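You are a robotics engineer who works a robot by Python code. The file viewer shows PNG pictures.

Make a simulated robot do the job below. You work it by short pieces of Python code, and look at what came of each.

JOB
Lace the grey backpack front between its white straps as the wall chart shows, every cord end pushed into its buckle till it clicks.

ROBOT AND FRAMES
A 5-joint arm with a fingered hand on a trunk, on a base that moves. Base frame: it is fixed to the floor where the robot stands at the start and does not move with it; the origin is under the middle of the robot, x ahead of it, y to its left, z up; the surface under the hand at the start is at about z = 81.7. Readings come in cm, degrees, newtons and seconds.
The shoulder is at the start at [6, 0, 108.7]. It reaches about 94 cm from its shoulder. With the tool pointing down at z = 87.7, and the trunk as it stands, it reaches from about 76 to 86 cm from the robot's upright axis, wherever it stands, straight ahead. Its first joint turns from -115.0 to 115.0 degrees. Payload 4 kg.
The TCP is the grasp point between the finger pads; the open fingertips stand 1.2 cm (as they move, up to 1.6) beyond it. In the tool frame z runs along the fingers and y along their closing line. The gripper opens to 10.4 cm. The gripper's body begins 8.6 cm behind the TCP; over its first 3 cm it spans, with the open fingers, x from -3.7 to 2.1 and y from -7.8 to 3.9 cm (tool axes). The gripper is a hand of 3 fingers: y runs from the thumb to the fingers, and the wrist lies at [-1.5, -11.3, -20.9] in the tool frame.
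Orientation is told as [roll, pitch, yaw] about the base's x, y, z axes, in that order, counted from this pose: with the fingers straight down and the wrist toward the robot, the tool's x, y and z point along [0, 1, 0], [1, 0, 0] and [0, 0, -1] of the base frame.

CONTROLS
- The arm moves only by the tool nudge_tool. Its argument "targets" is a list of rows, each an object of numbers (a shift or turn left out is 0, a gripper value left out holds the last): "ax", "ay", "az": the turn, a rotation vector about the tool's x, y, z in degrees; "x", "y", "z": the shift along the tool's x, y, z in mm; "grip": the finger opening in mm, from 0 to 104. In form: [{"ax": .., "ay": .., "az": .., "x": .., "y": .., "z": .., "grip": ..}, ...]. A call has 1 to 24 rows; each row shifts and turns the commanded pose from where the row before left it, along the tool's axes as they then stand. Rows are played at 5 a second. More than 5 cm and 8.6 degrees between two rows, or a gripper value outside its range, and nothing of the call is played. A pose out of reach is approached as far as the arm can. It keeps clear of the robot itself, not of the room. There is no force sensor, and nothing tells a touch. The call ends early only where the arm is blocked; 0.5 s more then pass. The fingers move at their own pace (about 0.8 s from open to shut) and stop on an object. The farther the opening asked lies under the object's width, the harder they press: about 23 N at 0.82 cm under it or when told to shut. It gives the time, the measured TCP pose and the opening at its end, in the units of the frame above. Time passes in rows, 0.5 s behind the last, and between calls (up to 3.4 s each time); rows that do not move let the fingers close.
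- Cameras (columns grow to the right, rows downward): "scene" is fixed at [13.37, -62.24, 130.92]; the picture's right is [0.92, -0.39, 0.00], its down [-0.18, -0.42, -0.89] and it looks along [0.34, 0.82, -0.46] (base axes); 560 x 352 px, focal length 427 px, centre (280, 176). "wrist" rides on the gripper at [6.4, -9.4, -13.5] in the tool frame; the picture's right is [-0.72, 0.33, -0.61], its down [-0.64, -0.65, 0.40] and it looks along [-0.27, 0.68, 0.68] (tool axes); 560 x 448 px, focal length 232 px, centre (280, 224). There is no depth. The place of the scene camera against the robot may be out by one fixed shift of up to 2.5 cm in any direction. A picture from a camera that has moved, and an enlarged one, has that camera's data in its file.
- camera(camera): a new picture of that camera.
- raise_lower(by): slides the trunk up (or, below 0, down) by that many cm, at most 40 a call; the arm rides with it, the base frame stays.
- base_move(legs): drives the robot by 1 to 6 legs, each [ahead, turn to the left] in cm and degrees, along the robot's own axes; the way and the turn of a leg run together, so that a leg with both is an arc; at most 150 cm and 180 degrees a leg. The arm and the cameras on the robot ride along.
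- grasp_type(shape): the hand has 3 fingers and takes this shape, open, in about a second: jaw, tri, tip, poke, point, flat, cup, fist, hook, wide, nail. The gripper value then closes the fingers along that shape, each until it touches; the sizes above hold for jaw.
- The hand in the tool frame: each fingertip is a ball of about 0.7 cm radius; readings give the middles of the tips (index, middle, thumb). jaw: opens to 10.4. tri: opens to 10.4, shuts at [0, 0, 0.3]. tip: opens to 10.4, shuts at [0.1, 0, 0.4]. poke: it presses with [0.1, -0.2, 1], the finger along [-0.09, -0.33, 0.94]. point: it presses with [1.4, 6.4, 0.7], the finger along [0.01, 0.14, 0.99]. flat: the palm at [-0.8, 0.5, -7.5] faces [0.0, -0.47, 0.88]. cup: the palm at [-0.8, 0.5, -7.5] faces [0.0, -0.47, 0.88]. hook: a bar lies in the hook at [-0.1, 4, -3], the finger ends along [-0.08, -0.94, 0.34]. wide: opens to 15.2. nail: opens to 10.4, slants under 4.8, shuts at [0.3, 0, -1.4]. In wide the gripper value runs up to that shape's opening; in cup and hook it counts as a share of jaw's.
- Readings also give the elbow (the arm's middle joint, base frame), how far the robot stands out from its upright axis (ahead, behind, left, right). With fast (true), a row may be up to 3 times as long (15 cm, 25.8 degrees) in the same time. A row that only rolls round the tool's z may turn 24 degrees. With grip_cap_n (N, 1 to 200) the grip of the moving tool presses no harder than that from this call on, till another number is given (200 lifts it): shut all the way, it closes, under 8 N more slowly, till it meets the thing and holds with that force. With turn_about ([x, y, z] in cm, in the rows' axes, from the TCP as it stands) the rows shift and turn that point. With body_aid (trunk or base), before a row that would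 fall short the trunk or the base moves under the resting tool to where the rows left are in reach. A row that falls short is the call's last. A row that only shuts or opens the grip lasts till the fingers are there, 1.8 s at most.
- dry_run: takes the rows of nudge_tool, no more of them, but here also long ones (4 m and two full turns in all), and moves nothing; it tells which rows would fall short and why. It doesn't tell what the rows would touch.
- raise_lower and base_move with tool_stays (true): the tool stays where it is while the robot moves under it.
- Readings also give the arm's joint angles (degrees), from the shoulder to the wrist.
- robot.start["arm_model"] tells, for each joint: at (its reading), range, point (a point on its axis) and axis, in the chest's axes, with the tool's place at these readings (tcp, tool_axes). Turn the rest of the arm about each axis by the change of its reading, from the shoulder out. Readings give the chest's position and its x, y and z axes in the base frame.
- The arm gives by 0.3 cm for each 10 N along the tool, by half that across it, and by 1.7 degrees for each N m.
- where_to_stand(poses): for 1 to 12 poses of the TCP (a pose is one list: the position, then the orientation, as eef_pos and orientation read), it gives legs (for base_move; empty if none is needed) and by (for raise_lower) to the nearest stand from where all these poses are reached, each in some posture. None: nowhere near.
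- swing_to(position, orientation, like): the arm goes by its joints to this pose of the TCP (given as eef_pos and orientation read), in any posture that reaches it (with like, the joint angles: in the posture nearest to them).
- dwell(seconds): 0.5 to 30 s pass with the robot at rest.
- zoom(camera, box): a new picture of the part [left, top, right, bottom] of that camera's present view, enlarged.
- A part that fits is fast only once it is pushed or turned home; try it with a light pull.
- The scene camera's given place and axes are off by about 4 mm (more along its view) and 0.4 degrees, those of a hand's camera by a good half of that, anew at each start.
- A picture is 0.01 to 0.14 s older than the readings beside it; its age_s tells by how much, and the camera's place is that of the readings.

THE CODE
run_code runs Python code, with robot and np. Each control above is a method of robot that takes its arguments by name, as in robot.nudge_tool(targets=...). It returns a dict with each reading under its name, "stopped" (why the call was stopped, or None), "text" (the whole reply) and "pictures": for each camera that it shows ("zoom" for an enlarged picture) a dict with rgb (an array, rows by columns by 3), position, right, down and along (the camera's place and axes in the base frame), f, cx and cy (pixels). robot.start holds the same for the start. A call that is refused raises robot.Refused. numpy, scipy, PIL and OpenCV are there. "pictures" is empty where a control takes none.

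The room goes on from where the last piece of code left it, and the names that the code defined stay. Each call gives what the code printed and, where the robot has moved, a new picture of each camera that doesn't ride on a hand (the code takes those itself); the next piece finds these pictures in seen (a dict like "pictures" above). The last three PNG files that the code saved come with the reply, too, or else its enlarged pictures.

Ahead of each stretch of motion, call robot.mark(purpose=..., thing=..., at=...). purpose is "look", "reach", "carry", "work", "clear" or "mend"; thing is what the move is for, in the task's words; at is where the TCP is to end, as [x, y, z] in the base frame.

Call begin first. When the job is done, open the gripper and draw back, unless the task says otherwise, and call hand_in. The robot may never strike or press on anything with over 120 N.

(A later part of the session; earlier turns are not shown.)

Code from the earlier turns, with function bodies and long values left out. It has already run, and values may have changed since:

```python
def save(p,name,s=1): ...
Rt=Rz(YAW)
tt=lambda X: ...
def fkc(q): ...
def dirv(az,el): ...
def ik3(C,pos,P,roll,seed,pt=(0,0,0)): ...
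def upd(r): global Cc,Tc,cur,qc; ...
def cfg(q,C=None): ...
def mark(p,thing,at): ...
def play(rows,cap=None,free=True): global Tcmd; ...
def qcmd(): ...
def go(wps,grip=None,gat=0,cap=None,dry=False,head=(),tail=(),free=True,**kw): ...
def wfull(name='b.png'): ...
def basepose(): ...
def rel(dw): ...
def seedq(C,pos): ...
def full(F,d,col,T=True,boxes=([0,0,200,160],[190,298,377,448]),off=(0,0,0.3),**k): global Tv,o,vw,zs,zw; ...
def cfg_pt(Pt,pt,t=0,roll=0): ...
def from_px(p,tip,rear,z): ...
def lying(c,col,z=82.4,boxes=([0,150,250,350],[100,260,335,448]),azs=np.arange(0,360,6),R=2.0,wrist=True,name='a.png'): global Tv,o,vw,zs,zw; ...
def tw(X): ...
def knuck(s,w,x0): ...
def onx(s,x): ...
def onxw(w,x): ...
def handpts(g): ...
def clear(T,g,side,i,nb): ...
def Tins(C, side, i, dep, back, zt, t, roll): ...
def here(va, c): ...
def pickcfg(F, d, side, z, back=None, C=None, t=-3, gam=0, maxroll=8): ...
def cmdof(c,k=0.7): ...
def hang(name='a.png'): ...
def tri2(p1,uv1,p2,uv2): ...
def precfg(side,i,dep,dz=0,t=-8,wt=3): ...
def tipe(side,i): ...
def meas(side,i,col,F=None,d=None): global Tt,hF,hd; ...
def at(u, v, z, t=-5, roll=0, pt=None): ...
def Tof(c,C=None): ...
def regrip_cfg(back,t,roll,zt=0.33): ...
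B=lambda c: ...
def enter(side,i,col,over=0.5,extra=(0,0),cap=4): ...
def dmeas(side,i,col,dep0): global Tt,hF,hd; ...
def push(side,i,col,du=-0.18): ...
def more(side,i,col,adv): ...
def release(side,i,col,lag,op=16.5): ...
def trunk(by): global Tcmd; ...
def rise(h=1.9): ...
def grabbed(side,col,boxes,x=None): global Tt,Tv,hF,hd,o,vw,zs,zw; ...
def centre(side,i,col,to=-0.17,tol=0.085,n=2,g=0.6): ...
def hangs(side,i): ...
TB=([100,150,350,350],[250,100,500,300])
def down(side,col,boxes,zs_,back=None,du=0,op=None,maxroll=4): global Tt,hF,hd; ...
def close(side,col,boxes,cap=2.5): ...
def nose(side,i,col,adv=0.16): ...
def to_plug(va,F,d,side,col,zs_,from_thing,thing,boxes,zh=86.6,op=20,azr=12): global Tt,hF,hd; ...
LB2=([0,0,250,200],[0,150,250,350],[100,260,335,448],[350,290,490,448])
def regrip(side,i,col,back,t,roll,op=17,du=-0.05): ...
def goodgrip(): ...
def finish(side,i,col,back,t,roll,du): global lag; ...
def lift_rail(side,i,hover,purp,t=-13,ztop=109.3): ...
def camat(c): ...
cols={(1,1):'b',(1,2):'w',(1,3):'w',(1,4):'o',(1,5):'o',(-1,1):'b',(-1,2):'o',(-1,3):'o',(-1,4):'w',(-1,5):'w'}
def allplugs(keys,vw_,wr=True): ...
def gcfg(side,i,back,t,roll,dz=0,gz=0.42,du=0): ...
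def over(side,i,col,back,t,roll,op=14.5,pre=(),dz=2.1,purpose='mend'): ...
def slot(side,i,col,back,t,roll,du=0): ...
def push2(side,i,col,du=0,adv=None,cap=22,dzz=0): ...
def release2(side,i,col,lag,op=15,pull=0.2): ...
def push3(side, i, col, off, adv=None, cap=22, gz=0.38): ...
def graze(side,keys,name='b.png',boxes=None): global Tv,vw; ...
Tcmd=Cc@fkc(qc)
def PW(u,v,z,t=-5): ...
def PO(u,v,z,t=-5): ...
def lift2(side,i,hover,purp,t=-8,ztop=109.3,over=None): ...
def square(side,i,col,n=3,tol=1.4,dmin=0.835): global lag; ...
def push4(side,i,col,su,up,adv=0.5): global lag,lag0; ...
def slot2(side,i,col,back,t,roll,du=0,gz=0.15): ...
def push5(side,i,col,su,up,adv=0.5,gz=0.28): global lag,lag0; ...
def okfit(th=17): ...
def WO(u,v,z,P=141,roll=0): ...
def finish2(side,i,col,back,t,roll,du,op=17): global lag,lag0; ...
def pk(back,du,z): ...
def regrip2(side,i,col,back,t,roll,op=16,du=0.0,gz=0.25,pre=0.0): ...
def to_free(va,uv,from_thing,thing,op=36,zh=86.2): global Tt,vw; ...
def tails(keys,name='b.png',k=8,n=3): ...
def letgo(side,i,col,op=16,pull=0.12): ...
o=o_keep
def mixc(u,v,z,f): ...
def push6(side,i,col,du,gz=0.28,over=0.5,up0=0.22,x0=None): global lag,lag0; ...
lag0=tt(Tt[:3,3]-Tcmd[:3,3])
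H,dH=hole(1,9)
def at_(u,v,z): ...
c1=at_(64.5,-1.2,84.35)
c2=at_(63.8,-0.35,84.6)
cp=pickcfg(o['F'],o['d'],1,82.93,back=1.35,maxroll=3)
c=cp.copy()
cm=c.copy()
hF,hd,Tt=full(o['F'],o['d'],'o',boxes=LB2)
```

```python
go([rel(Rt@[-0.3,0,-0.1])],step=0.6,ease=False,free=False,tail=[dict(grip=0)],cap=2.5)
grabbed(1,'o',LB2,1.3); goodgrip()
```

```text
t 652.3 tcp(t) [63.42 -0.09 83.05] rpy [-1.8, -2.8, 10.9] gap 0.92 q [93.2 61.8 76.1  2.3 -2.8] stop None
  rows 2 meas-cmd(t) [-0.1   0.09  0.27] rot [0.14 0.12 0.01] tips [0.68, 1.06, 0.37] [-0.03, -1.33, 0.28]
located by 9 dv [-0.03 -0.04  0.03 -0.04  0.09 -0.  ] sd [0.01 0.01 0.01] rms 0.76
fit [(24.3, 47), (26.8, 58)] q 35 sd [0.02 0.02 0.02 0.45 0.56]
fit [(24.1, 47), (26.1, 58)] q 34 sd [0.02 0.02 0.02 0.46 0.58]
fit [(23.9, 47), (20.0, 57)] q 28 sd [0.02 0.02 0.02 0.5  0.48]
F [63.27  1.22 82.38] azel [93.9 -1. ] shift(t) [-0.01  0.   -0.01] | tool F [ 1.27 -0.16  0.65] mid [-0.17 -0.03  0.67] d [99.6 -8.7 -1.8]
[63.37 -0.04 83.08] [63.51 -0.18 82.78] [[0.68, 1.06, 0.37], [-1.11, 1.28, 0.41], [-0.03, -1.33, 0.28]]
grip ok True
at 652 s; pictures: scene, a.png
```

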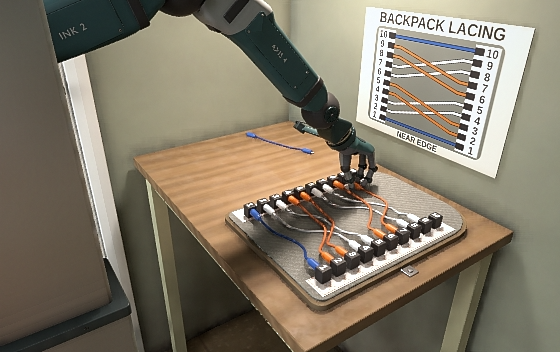

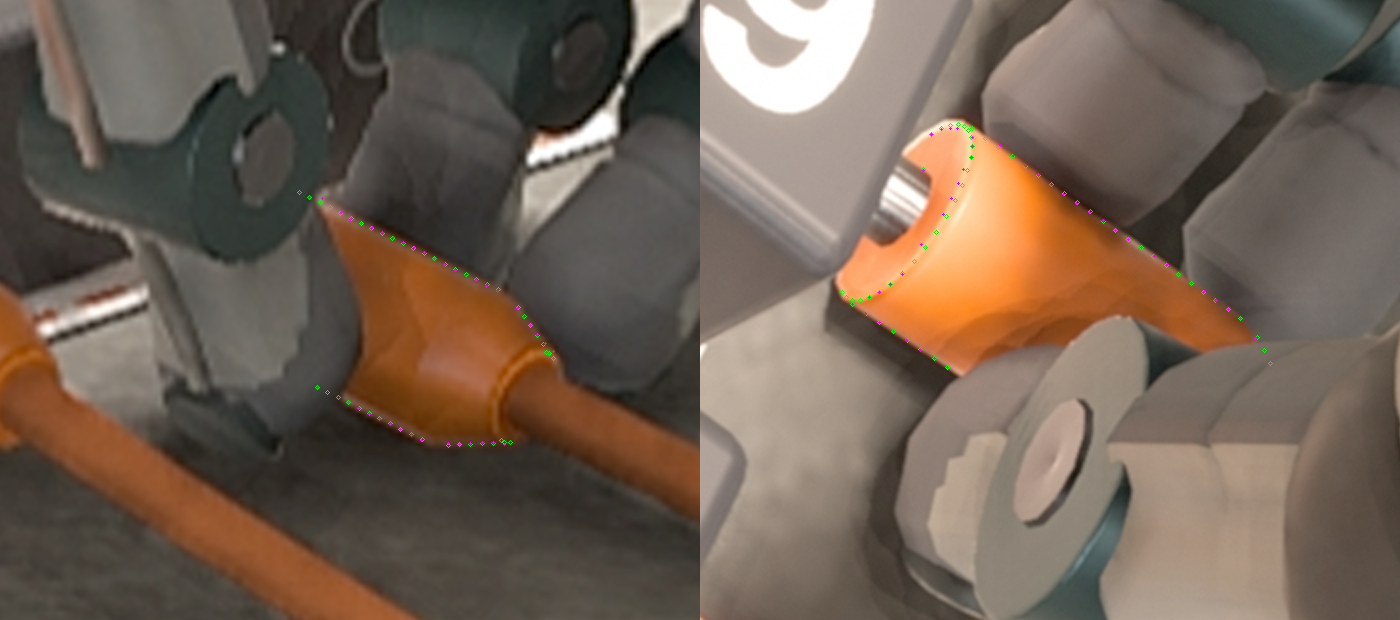

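```python
c0=cfg(qcmd()); c6=precfg(1,9,-0.4,0,-2); print(precfg.m,tt(c6[:3]),c6[3:]); c6[:3]-=Rt@[-0.05,0.08,-0.03]
cm=c0*0.5+c6*0.5; cm[:3]+=Rt@[0.15,-0.3,0.15]
go([cm,c6],step=0.7,free=False); meas(1,9,'o')
mark('work','orange cord end into left buckle 9',H-1.5*dH+[0,0,0.5])
print(centre(1,9,'o',to=-0.1,tol=0.06,g=0.7,n=2))
```

```text
1.6788797381426135 [62.4  -0.36 83.95] [141.01   0.77]
t 653.3 tcp(t) [62.12 -0.54 83.89] rpy [0.4, -2.2, 7.4] gap 0.94 q [93.8 59.2 79.8  1.8  0.7] stop None
  rows 4 meas-cmd(t) [-0.34 -0.1  -0.09] rot [-0.19 -0.09  0.05] tips [0.68, 1.06, 0.37] [0.02, -1.24, 0.32]
located by 12 dv [ 0.13 -0.01 -0.08 -0.02  0.06  0.01] sd [0.   0.   0.01] rms 0.87
fit [(24.2, 47), (44.9, 86)] q 49 sd [0.02 0.01 0.02 0.31 0.39]
F [62.22  0.87 83.34] azel [90.2  2.4] shift(t) [ 0. -0. -0.] | tool F [ 1.31 -0.13  0.6 ] mid [-0.13 -0.01  0.65] d [99.6 -7.9 -3.8]
pin tip: du -0.13 dz 0.05 depth -0.45  angle 2.4
  true-cmd [-0.23 -0.01 -0.05] [[0.68, 1.06, 0.37], [-1.11, 1.28, 0.41], [0.02, -1.24, 0.32]]
t 654.2 tcp(t) [62.37 -0.13 83.78] rpy [0.5, -2.1, 7.7] gap 0.94 q [93.5 59.5 79.3  2.1  0.9] stop None
  rows 2 meas-cmd(t) [-0.19 -0.04 -0.15] rot [-0.09  0.02  0.03] tips [0.68, 1.06, 0.37] [0.02, -1.24, 0.32]
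located by 11 dv [ 0.02 -0.1  -0.09  0.01  0.06  0.03] sd [0.   0.01 0.01] rms 0.88
fit [(22.0, 47), (35.8, 72)] q 40 sd [0.02 0.01 0.02 0.33 0.41]
F [62.36  1.2  83.21] azel [90.2  2.3] shift(t) [ 0. -0. -0.] | tool F [ 1.31 -0.14  0.58] mid [-0.13 -0.03  0.63] d [99.6 -7.6 -3.5]
pin tip: du 0.00 dz -0.08 depth -0.12  angle 2.3
  true-cmd [-0.19 -0.03 -0.14] [[0.68, 1.06, 0.37], [-1.11, 1.28, 0.41], [0.02, -1.24, 0.32]]
True
at 654 s; pictures: scene, a.png
```

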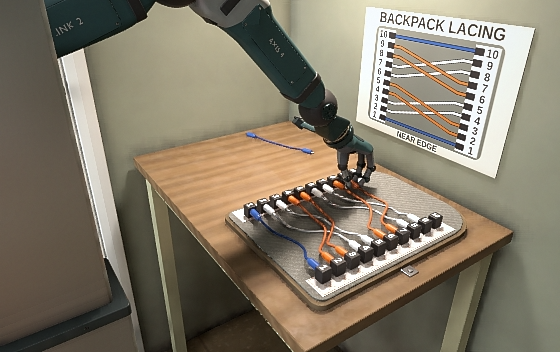

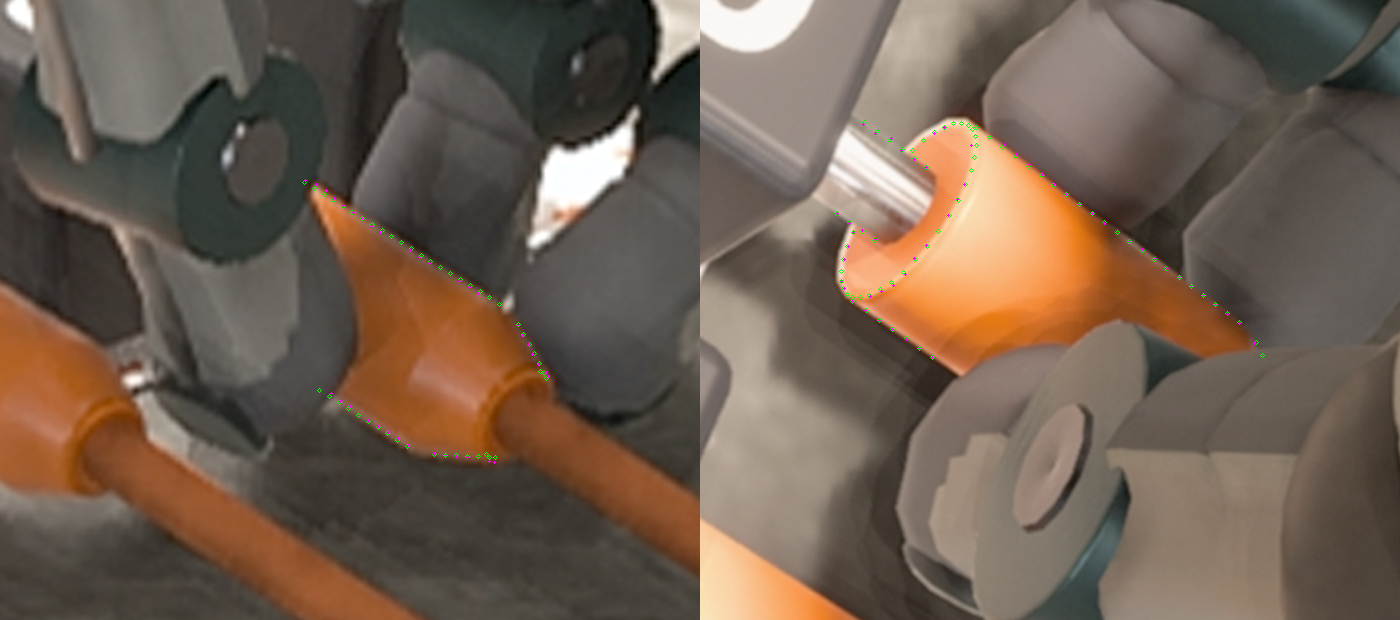

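```python
go([rel(Rt@[-0.02,0.1,0.07])],step=0.2,ease=False,free=False); meas(1,9,'o')
du,dep,dz=tipe(1,9)
if abs(du)<0.07 and -0.045<dz<0.08:
    go([rel(Rt@[-du*0.4-0.02,0.36-dep,0.0])],step=0.22,ease=False,free=False,cap=3.5); meas(1,9,'o',H+(0.17-.88)*dH,o['d'])
```

```text
t 654.7 tcp(t) [62.3   0.01 83.89] rpy [0.6, -2.1, 7.7] gap 0.94 q [93.4 59.3 79.5  2.1  0.9] stop None
  rows 1 meas-cmd(t) [-0.25  0.   -0.11] rot [-0.09  0.13  0.11] tips [0.68, 1.06, 0.37] [0.02, -1.24, 0.32]
located by 11 dv [-0.06 -0.03 -0.09  0.06 -0.01  0.06] sd [0.   0.01 0.01] rms 0.90
fit [(21.4, 50), (37.0, 71)] q 40 sd [0.02 0.01 0.02 0.3  0.37]
F [62.38  1.27 83.26] azel [89.1 -0.1] shift(t) [ 0.01 -0.    0.  ] | tool F [ 1.26 -0.07  0.69] mid [-0.19  0.01  0.68] d [99.8 -5.9  1. ]
pin tip: du 0.04 dz -0.07 depth -0.05  angle 0.9
  true-cmd [-0.21 -0.01 -0.06] [[0.68, 1.06, 0.37], [-1.11, 1.28, 0.41], [0.02, -1.24, 0.32]]
at 655 s; pictures: scene, a.png
```

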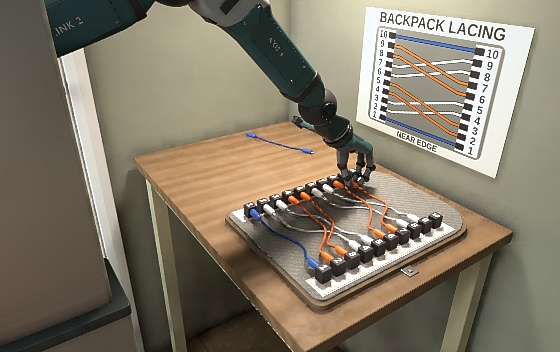

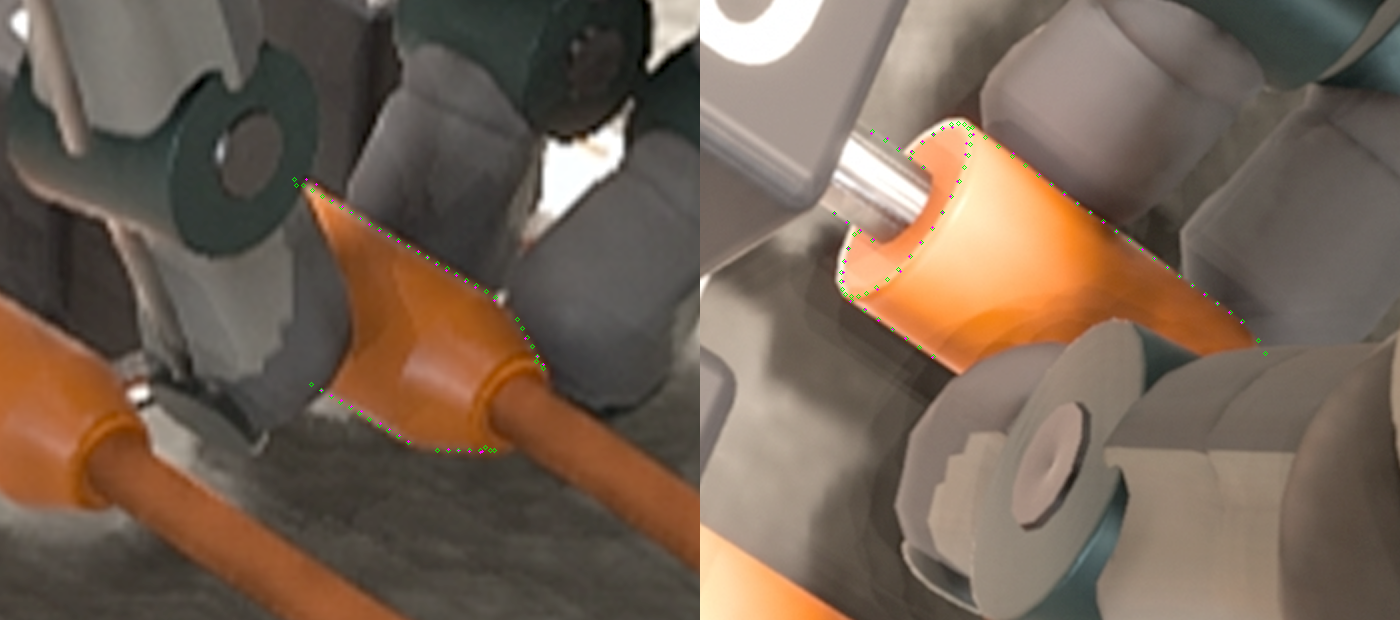

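```python
go([rel(Rt@[-0.03,0.38,0.03])],step=0.2,ease=False,free=False,cap=3.5); meas(1,9,'o',H+(0.17-.88)*dH,o['d'])
```

```text
t 655.5 tcp(t) [62.38  0.22 83.98] rpy [0.5, -2.1, 8.0] gap 0.8 q [93.1 59.3 79.2  2.3  0.8] stop None
  rows 2 meas-cmd(t) [-0.13 -0.17 -0.05] rot [-0.09  0.02  0.13] tips [0.68, 1.06, 0.37] [-0.13, -1.14, 0.31]
located by 11 dv [ 0.12 -0.03 -0.04  0.04 -0.02  0.1 ] sd [0.01 0.01 0.01] rms 0.90
fit [(23.6, 46), (34.3, 64)] q 41 sd [0.02 0.01 0.02 0.32 0.39]
F [62.38  1.47 83.29] azel [90.2 -0.4] shift(t) [-0.  0. -0.] | tool F [ 1.13 -0.14  0.71] mid [-0.32 -0.04  0.69] d [99.7 -7.1  1.4]
pin tip: du 0.02 dz -0.05 depth 0.15  angle 0.5
  true-cmd [-0.09 -0.06 -0.04] [[0.68, 1.06, 0.37], [-1.17, 1.22, 0.4], [-0.13, -1.14, 0.31]]
at 656 s; pictures: scene, a.png
```

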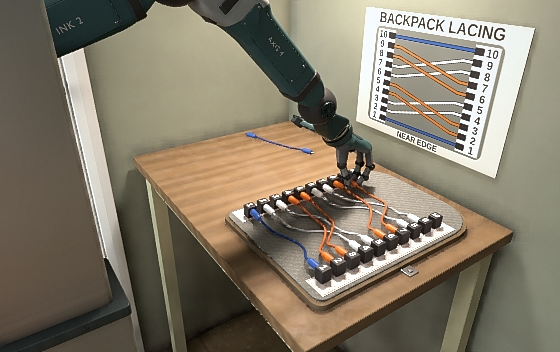

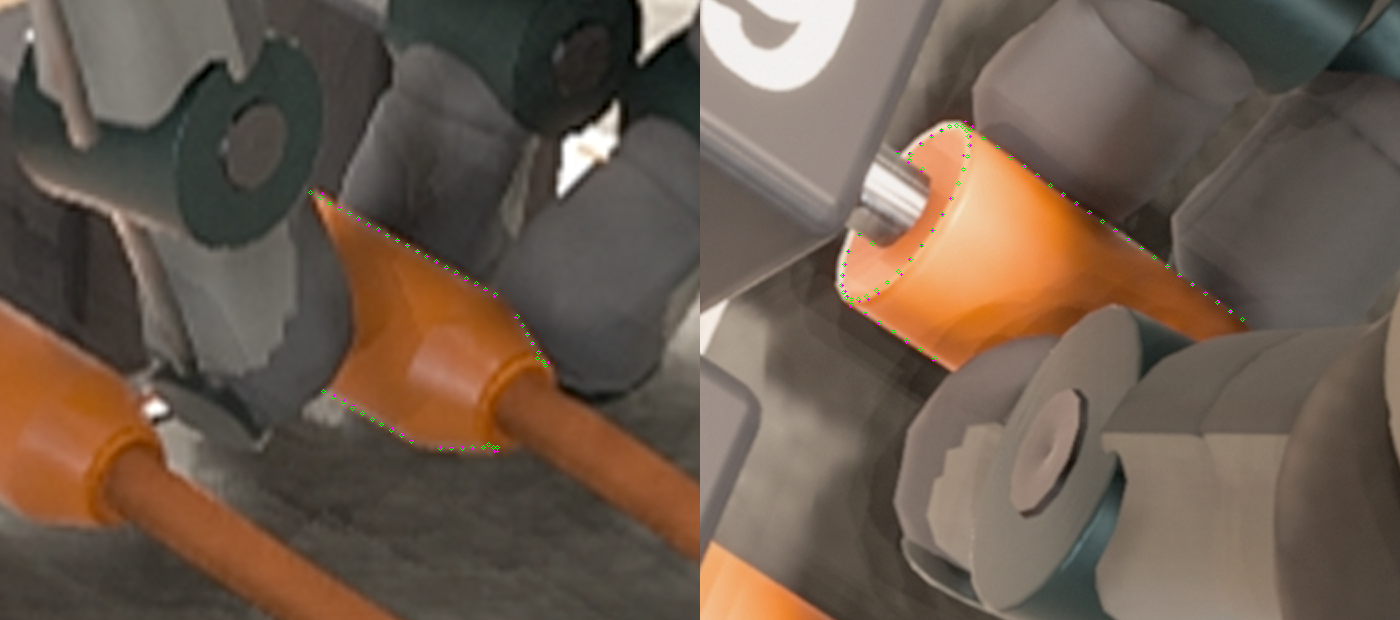

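```python
regrip2(1,9,'o',1.85,-1,-1.5,pre=0.1)
```

```text
t 657.1 tcp(t) [62.37  0.49 83.95] rpy [0.6, -2.1, 8.1] gap 1.53 q [92.9 59.3 79.3  2.3  0.9] stop None
  rows 3 meas-cmd(t) [-0.14  0.   -0.11] rot [-0.09  0.1   0.12] tips [0.52, 1.57, 0.36] [-0.06, -1.57, 0.29]
t 658.3 tcp(t) [62.27 -0.4  83.44] rpy [-1.0, -1.2, 9.5] gap 1.56 q [93.5 60.1 78.2  3.5 -1.6] stop None
  rows 3 meas-cmd(t) [-0.18 -0.03 -0.14] rot [-0.23 -0.07 -0.09] tips [0.52, 1.57, 0.36] [-0.05, -1.61, 0.38]
located by 11 dv [-0.09 -0.02 -0.11  0.05 -0.08  0.05] sd [0.   0.01 0.01] rms 0.89
fit [(17.9, 45), (41.1, 84)] q 40 sd [0.02 0.01 0.02 0.29 0.31]
F [62.38  1.47 83.22] azel [90.   1.6] shift(t) [ 0. -0.  0.] | tool F [ 1.79 -0.02  0.23] mid [0.34 0.04 0.29] d [99.8 -4.  -4.7]
pin tip: du 0.03 dz -0.08 depth 0.15  angle 1.6
  true-cmd [-0.13  0.06 -0.1 ] [[0.52, 1.57, 0.36], [-1.12, 1.42, 0.4], [-0.05, -1.61, 0.38]]
at 658 s; pictures: scene, a.png
```

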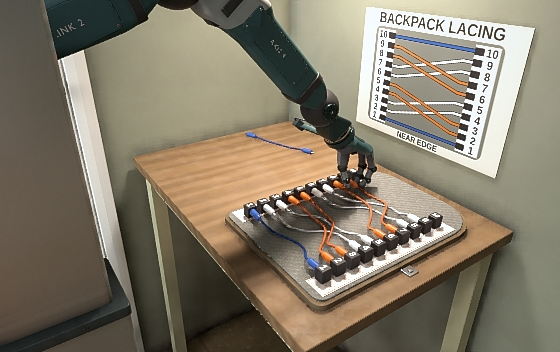

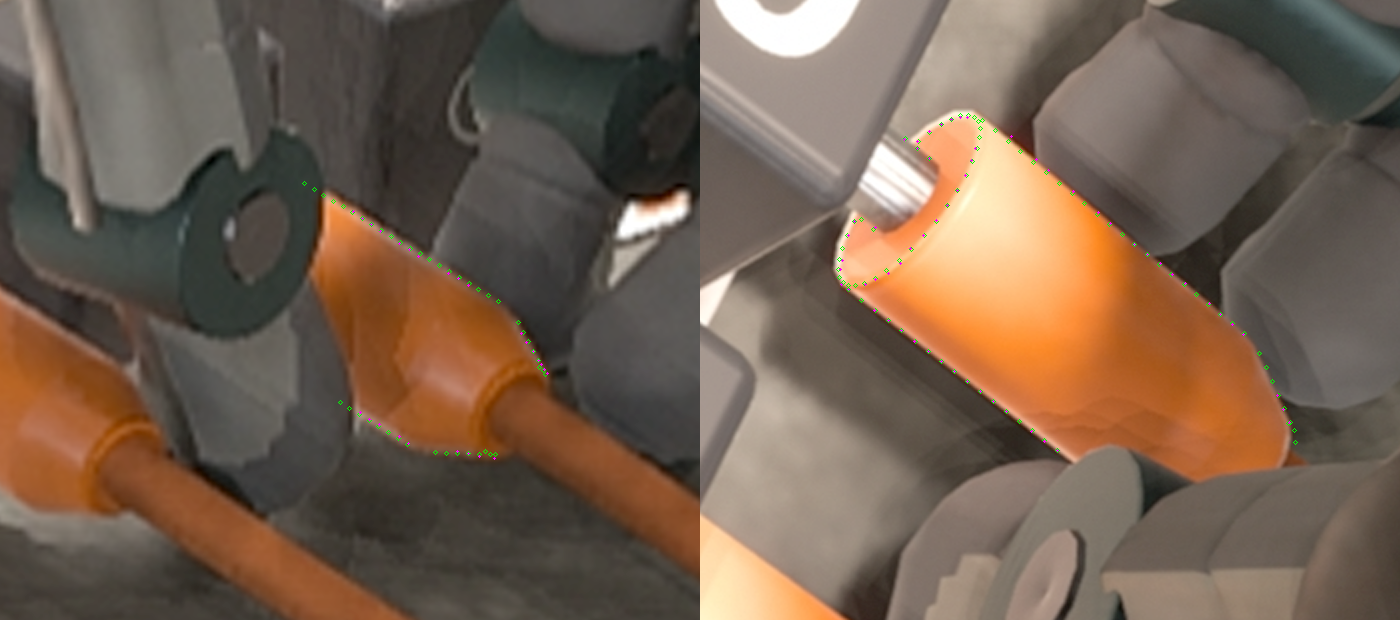

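```python
push6(1,9,'o',-0.05,up0=0.12,over=0.45)
```

```text
t 660.2 tcp(t) [62.39  0.33 83.67] rpy [-1.0, -1.2, 10.3] gap 0.56 q [92.8 59.7 78.6  3.5 -1.7] stop None
  rows 6 meas-cmd(t) [-0.01 -0.46 -0.11] rot [-0.22 -0.08  0.06] tips [0.05, 1.12, 0.37] [-0.19, -1.1, 0.26]
located by 11 dv [ 0.03 -0.08 -0.04  0.06  0.   -0.03] sd [0.01 0.01 0.01] rms 0.84
fit [(21.1, 38), (33.3, 56)] q 40 sd [0.02 0.02 0.02 0.48 0.57]
F [62.33  1.76 83.35] azel [88.6 -3.1] shift(t) [ 0. -0. -0.] | tool F [1.33 0.02 0.34] mid [-0.11  0.03  0.29] d [99.9 -0.5  3.6]
pin tip: du -0.00 dz -0.02 depth 0.44  angle 3.4
  true-cmd [-0.14 -0.36 -0.07] [[0.05, 1.12, 0.37], [-1.25, 1.03, 0.43], [-0.19, -1.1, 0.26]]
lag [-0.01 -0.42  0.02]
at 660 s; pictures: scene, a.png
```

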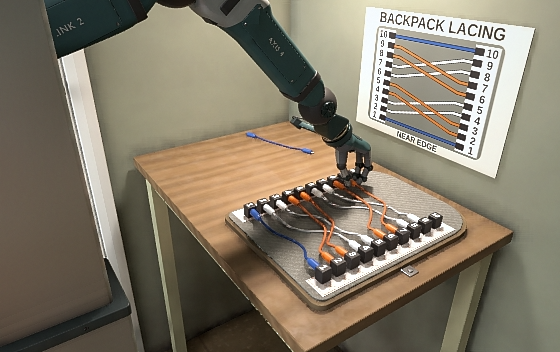

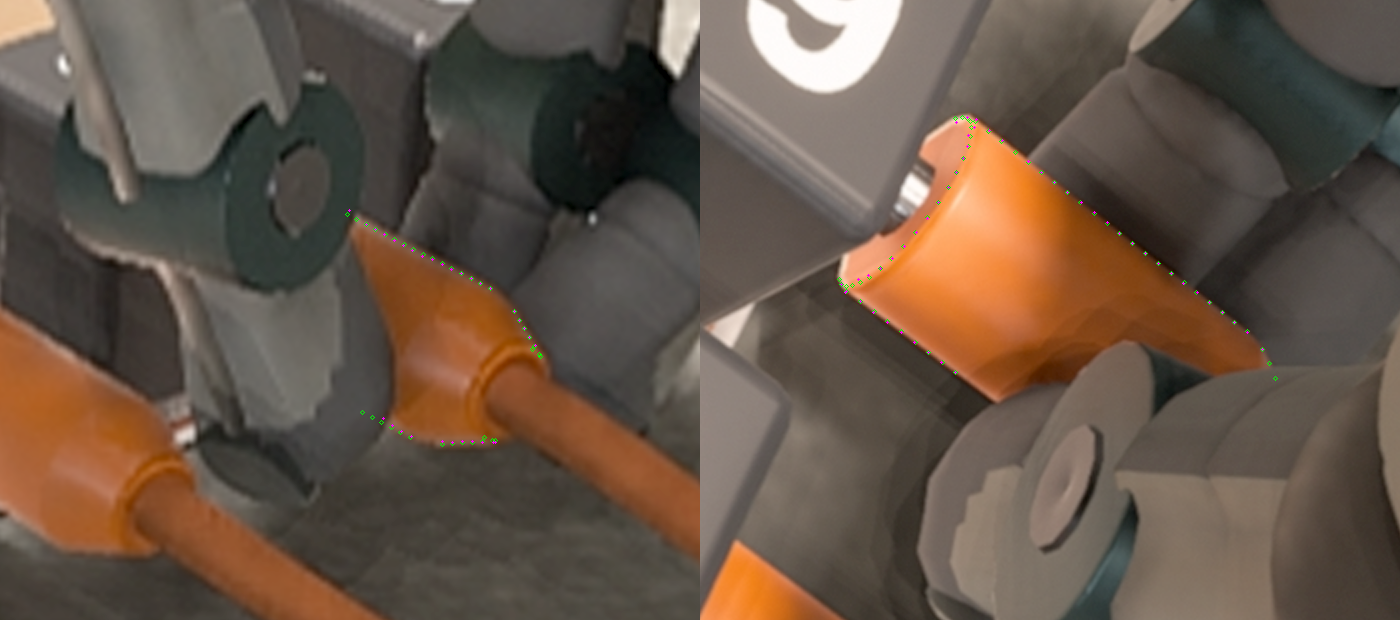

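```python
go([rel(Rt@[0.06,0.05,-0.14]),rel(Rt@[0.07,0.4,-0.16])],step=0.2,ease=False,free=False)
dep,d,lag=dmeas(1,9,'o',0.8); print('lag',lag-lag0)
```

```text
t 661.1 tcp(t) [62.31  0.79 83.49] rpy [-0.9, -1.2, 10.4] gap 0.55 q [92.5 60.  78.2  3.6 -1.5] stop None
  rows 3 meas-cmd(t) [-0.17 -0.39 -0.13] rot [-0.22 -0.02  0.32] tips [0.12, 1.03, 0.39] [-0.47, -1.11, 0.3]
located by 10 dv [-0.05 -0.04 -0.08 -0.    0.04 -0.01] sd [0.01 0.01 0.01] rms 0.78
fit [(19.8, 33), (17.2, 31)] q 27 sd [0.02 0.02 0.02 0.58 0.64]
F [62.35  2.18 83.31] azel [90.1 -1.1] shift(t) [ 0. -0.  0.] | tool F [ 1.31 -0.04  0.25] mid [-0.14 -0.01  0.24] d [100.   -2.7   0.4]
pin tip: du -0.00 dz -0.04 depth 0.86  angle 1.1
  true-cmd [-0.11 -0.31 -0.05] [[0.12, 1.03, 0.39], [-1.25, 1.03, 0.43], [-0.47, -1.11, 0.3]]
lag [ 0.02 -0.37  0.04]
at 661 s; pictures: scene, a.png
```

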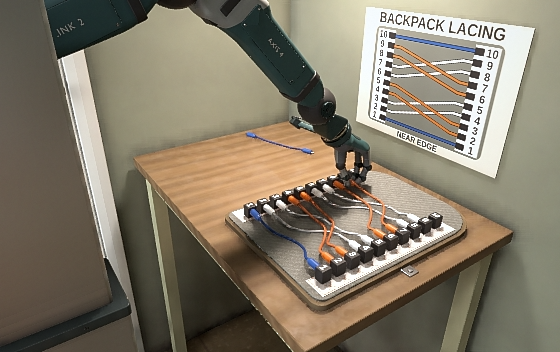

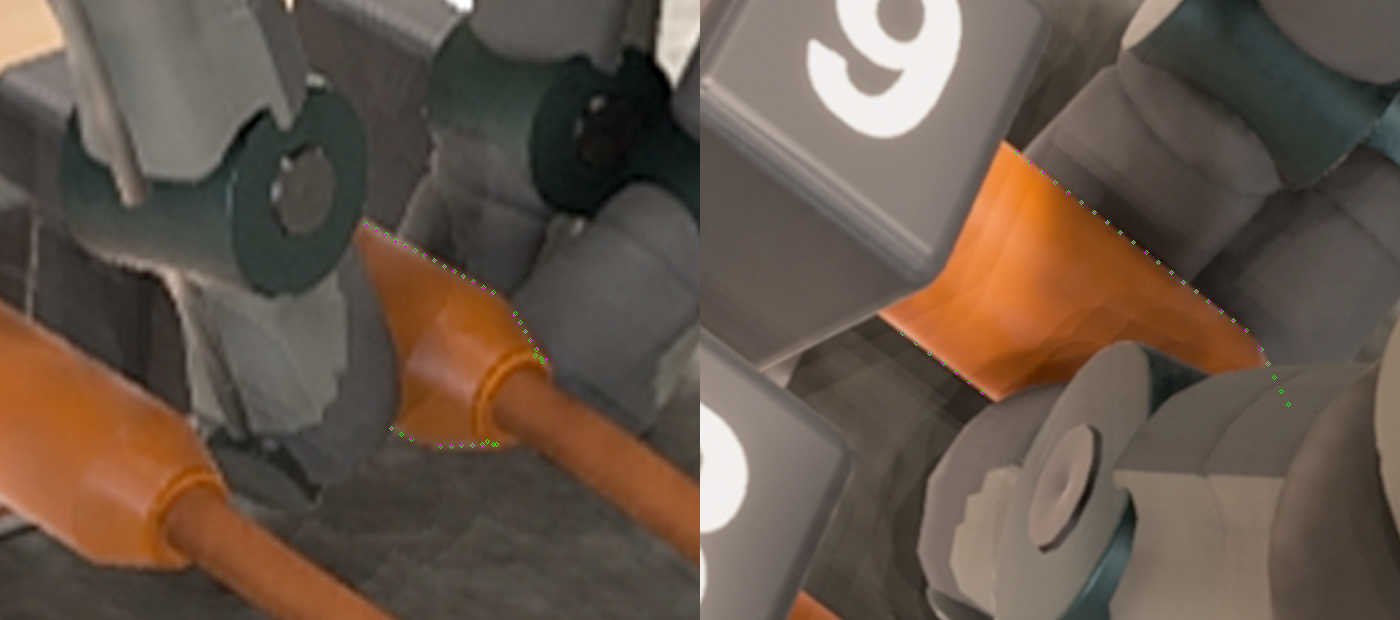

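```python
L=lag-lag0
go([rel(Rt@[0,L[1]-0.12,0])],step=0.6,ease=False,free=False,tail=[dict(grip=15),dict(x=-2.0)])
dep,d,lag=dmeas(1,9,'o',0.85); cols[(1,9)]='o'
```

```text
t 662.7 tcp(t) [62.43  0.62 83.45] rpy [-1.1, -1.2, 10.4] gap 1.39 q [92.7 60.1 78.2  3.5 -1.7] stop None
  rows 3 meas-cmd(t) [-0.03  0.13 -0.18] rot [-0.23 -0.21 -0.08] tips [0.48, 1.51, 0.41] [-0.1, -1.66, 0.27]
located by 11 dv [ 0.04 -0.06  0.01  0.04  0.04 -0.08] sd [0.01 0.01 0.01] rms 0.83
fit [(24.3, 50), (19.7, 40)] q 30 sd [0.02 0.02 0.02 0.56 0.56]
F [62.35  2.15 83.31] azel [89.6 -0.5] shift(t) [ 0. -0. -0.] | tool F [ 1.52 -0.04  0.12] mid [ 0.07 -0.01  0.13] d [100.  -2.  -1.]
pin tip: du -0.00 dz -0.02 depth 0.83  angle 0.6
  true-cmd [-0.13  0.13 -0.17] [[0.48, 1.51, 0.41], [-1.07, 1.47, 0.43], [-0.1, -1.66, 0.27]]
at 663 s; pictures: scene, a.png
```

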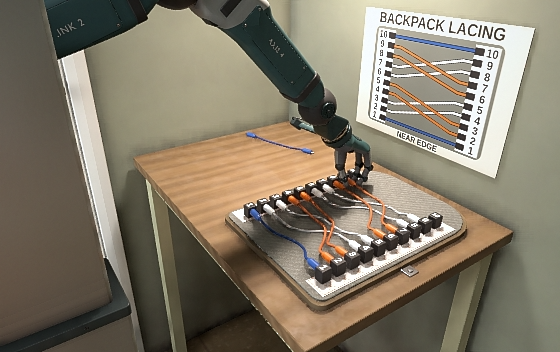

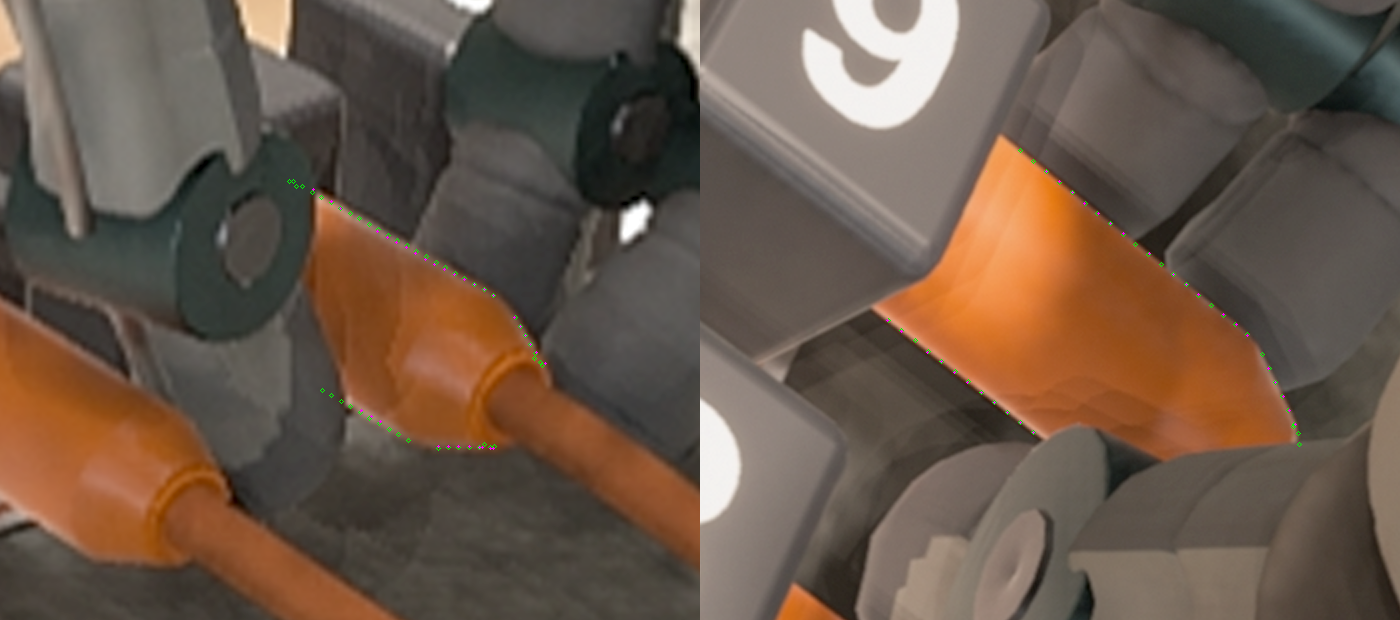

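```python
Fb=Rt@[69.03,23.82,80.62]; db=Rt@dirv(-69.9,0)
print(basepose())
for t in (-3,-5):
    cp=pickcfg(Fb,db,-1,81.17,back=1.7,t=t,maxroll=4); q,e=ik3(Cc,cp[:3],cp[3],cp[4],seedq(Cc,cp[:3])); print(np.round(q,1),e)
z=robot.zoom(camera='scene',box=[235,110,355,185])['pictures']['zoom']; save(z,'b.png',2); p=wfull('c.png')
```

```text
(np.float64(-7.001418502732428), np.float64(-3.36134481265996), np.float64(89.87332948506179))
pick roll 0 in-hand yaw 4.4 err 0.00
[74.2 79.9 41.3 18.8  0. ] 4.1216118991949965e-11
pick roll 0 in-hand yaw 4.4 err 0.00
[74.2 78.4 45.2 14.4  0. ] 4.414523734513144e-13
at 663 s; pictures: b.png, c.png
```

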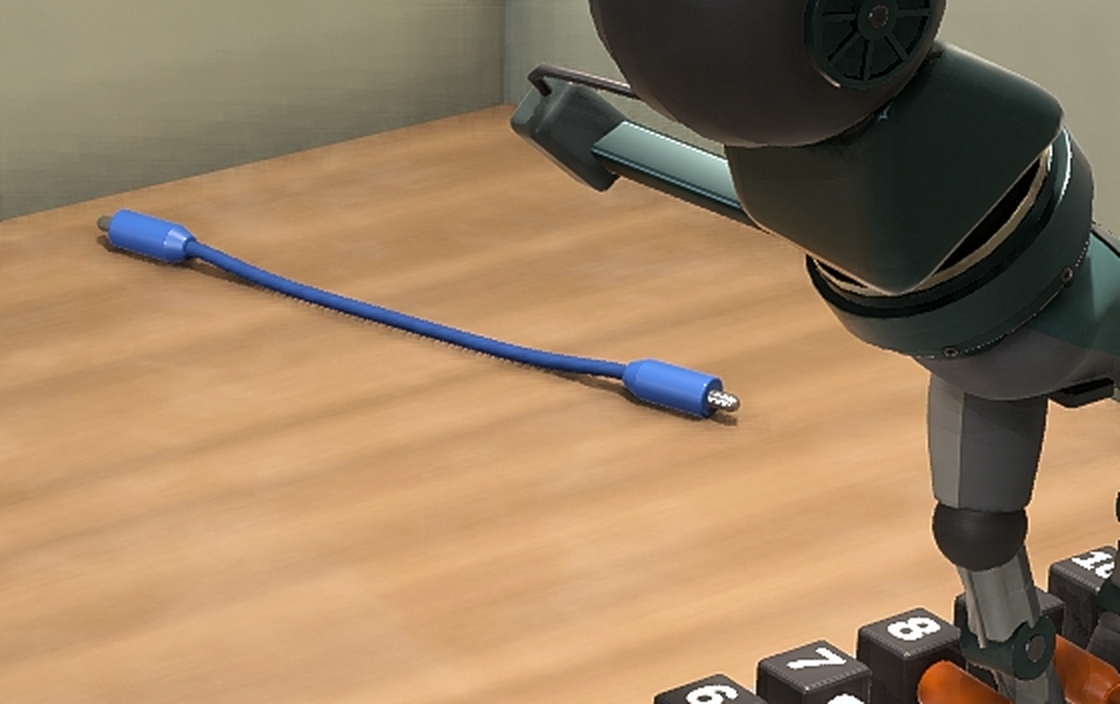

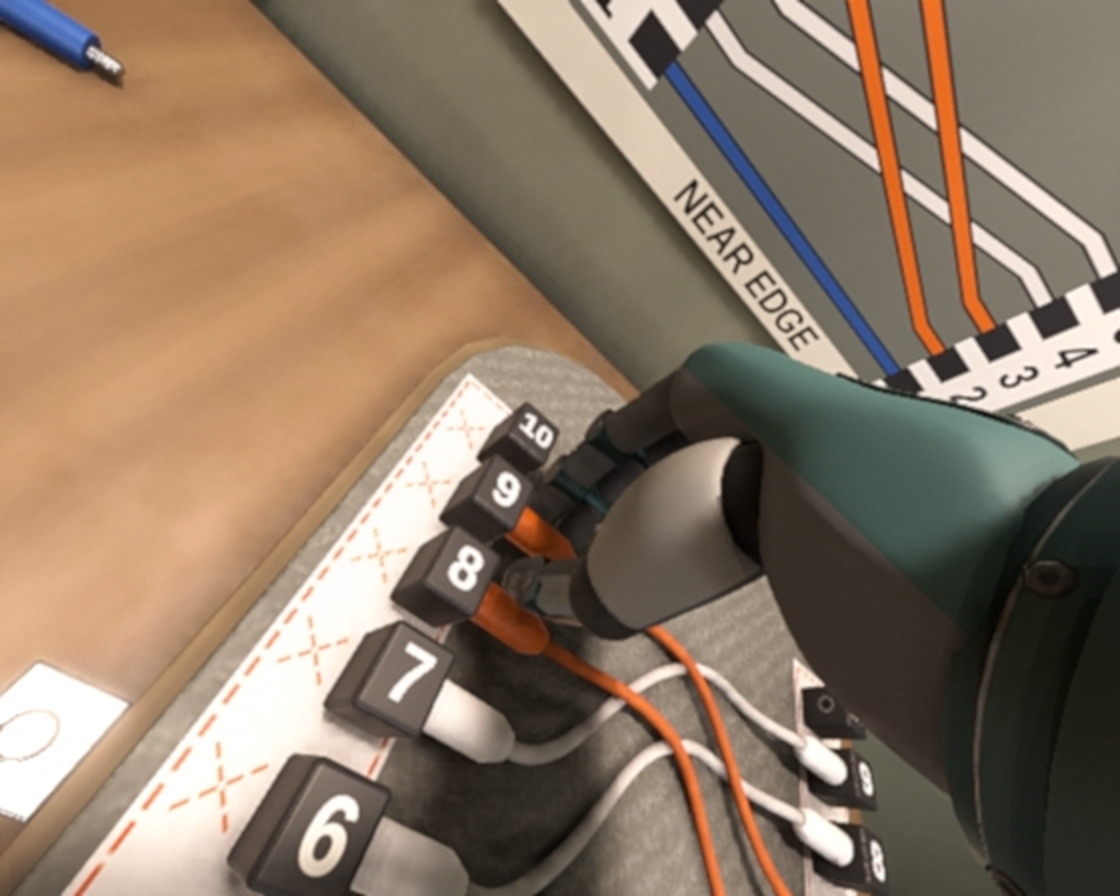

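```python
def pickroll(F,d,z,roll,back,t=-3):
    X=F-back*d; X=np.r_[X[:2],z-0.72]; q,e=ik3(Cc,X,143+t,roll,seedq(Cc,X),pt=(0,0,0.72)); T=Cc@fkc(q); print('in-hand yaw',np.degrees(np.arcsin(T[:3,1]@d)).round(1),e); return cfg(q)
cp=pickroll(Fb,db,81.19,-2.5,1.7); ch=cp.copy(); ch[2]=85.6
mark('clear','orange cord end in left buckle 9',rise())
c1=rise(2.6); go([c1],step=1.5,free=False)
mark('reach','blue cord end for right buckle 10',cp)
c1b=c1*0.72+ch*0.28; c1b[2]=87.3
go([c1b,ch],grip=20,gat=0,step=3.5)
hF,hd,Tt=lying(Fb-1.3*db,'b',z=80.62,boxes=TB,azs=np.arange(-82,-57,4),R=0.8)
```

```text
in-hand yaw 2.3 5.85248965825128e-11
t 663.8 tcp(t) [62.35  0.72 86.18] rpy [-1.1, -1.2, 10.3] gap 1.39 q [92.7 56.9 79.2  5.7 -1.7] stop None
  rows 3 meas-cmd(t) [-0.22  0.16 -0.05] rot [-0.23 -0.11 -0.01] tips [0.54, 1.43, 0.42] [-0.02, -1.59, 0.36]
t 666.0 tcp(t) [68.18 25.51 85.33] rpy [-1.5, -2.9, 29.6] gap 1.74 q [74.  73.8 46.3 20.  -2.4] stop None
  rows 9 meas-cmd(t) [-0.23  0.08 -0.27] rot [0.05 0.1  0.1 ] tips [0.51, 1.7, 0.39] [-0.04, -1.78, 0.37]
no features
fit [(66.3, 117), (33.9, 56)]
F [69.   23.78 80.62] azel [-69.9   0.3] shift(t) [ 0.11 -0.05  0.04] | tool F [-1.79  0.08  4.8 ] mid [-0.34  0.02  4.76] d [-99.9   4.1   2.5]
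at 666 s; pictures: scene, a.png
```

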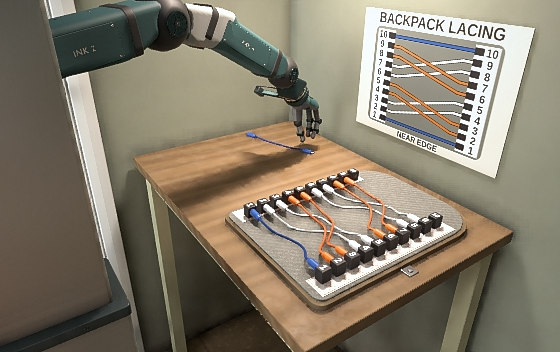

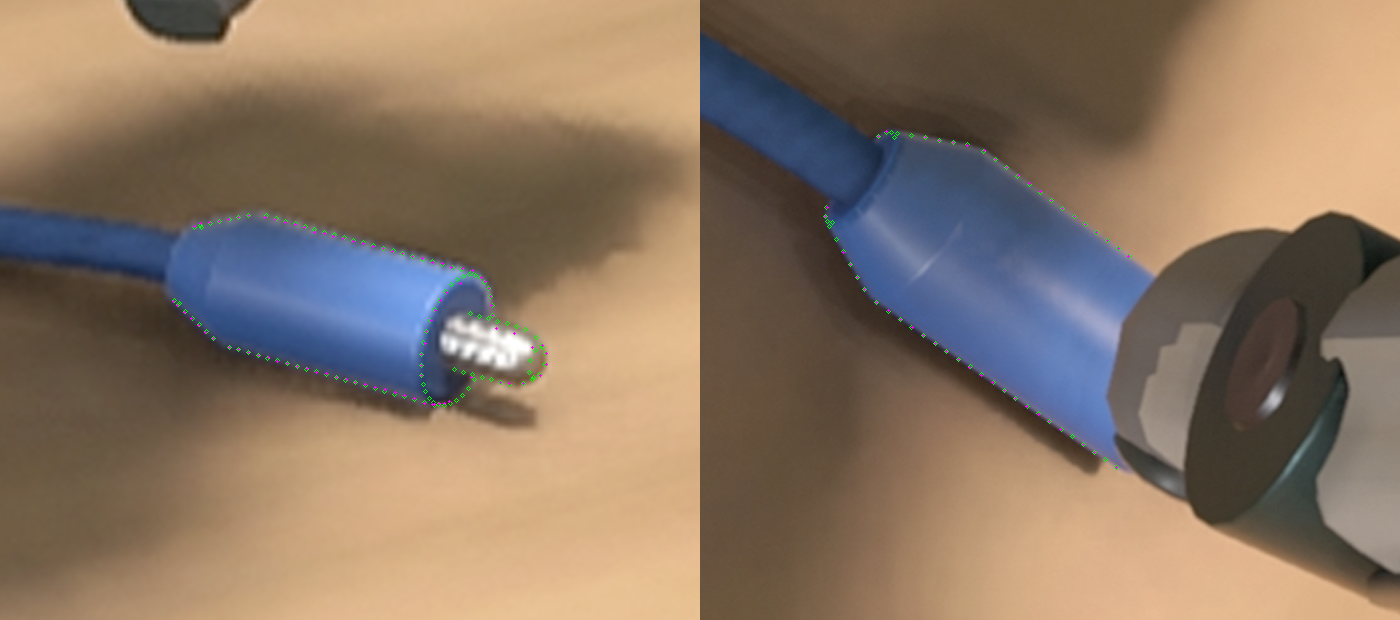

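```python
cp=pickroll(o['F'],o['d'],81.17,-2.5,1.65); c=cmdof(cp,0.6); c[2]=81.17; cm=c.copy(); cm[2]+=1.6
go([cm,c],step=1.8,free=False)
hF,hd,Tt=full(o['F'],o['d'],'b',boxes=TB); print(tt(Tt[:3,3]),tt(Tcmd[:3,3]),cur['fingertips'])
```

```text
in-hand yaw 2.4 3.630341754732434e-11
t 667.2 tcp(t) [68.4  25.38 81.4 ] rpy [-1.5, -3.1, 29.7] gap 1.79 q [74.2 80.1 40.7 19.2 -2.5] stop None
  rows 4 meas-cmd(t) [-0.14  0.08  0.23] rot [-0.16  0.11 -0.1 ] tips [0.51, 1.7, 0.39] [-0.04, -1.78, 0.37]
no features
fit [(45.3, 94), (23.5, 64)] q 45 sd [0.04 0.07 0.03 0.48 0.6 ]
F [69.03 23.82 80.6 ] azel [-68.6  -1.7] shift(t) [0.02 0.02 0.06] | tool F [-1.64  0.05  0.81] mid [-0.2  -0.04  0.72] d [-99.6   6.3   6.1]
[68.44 25.38 81.36] [68.53 25.3  81.17] [[0.51, 1.7, 0.39], [-1.15, 1.81, 0.45], [-0.04, -1.78, 0.37]]
at 667 s; pictures: scene, a.png
```

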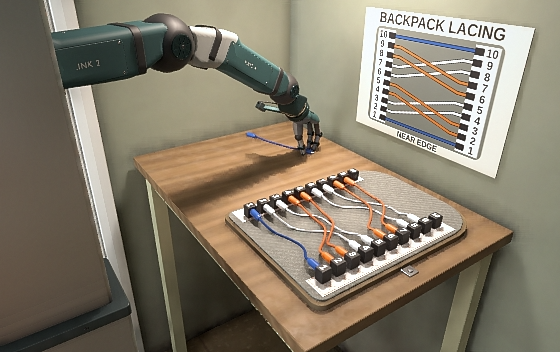

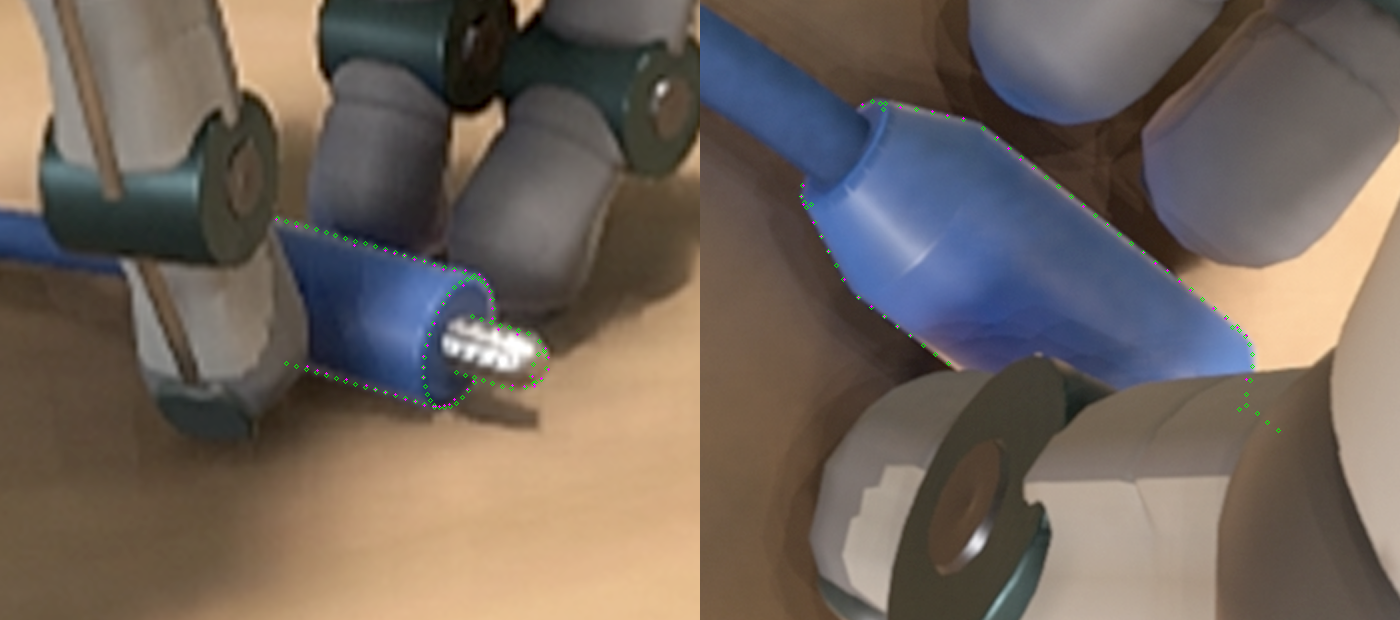

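```python
play([dict(grip=0)],cap=2.5,free=False); grabbed(-1,'b',TB,-1.65); goodgrip()
```

```text
t 668.3 tcp(t) [68.38 25.39 81.4 ] rpy [-1.5, -3.1, 29.7] gap 0.69 q [74.2 80.1 40.7 19.2 -2.5] stop None
  rows 1 meas-cmd(t) [-0.15  0.09  0.23] rot [-0.16  0.11 -0.1 ] tips [0.66, 0.84, 0.53] [-0.02, -1.51, 0.29]
no features
fit [(44.4, 92), (14.8, 48)] q 38 sd [0.04 0.08 0.04 0.59 0.65]
fit [(43.9, 90), (4.9, 32)] q 31 sd [0.04 0.08 0.04 0.67 0.61]
fit [(43.0, 91), (4.7, 44)] q 27 sd [0.04 0.08 0.04 0.64 0.62]
F [68.89 23.78 80.62] azel [-66.9  -0.7] shift(t) [0.03 0.03 0.07] | tool F [-1.66 -0.08  0.79] mid [-0.22 -0.21  0.72] d [-99.5   9.4   4.4]
[68.42 25.39 81.37] [68.53 25.3  81.17] [[0.66, 0.84, 0.53], [-1.07, 1.07, 0.53], [-0.02, -1.51, 0.29]]
grip ok True
at 668 s; pictures: scene, a.png
```

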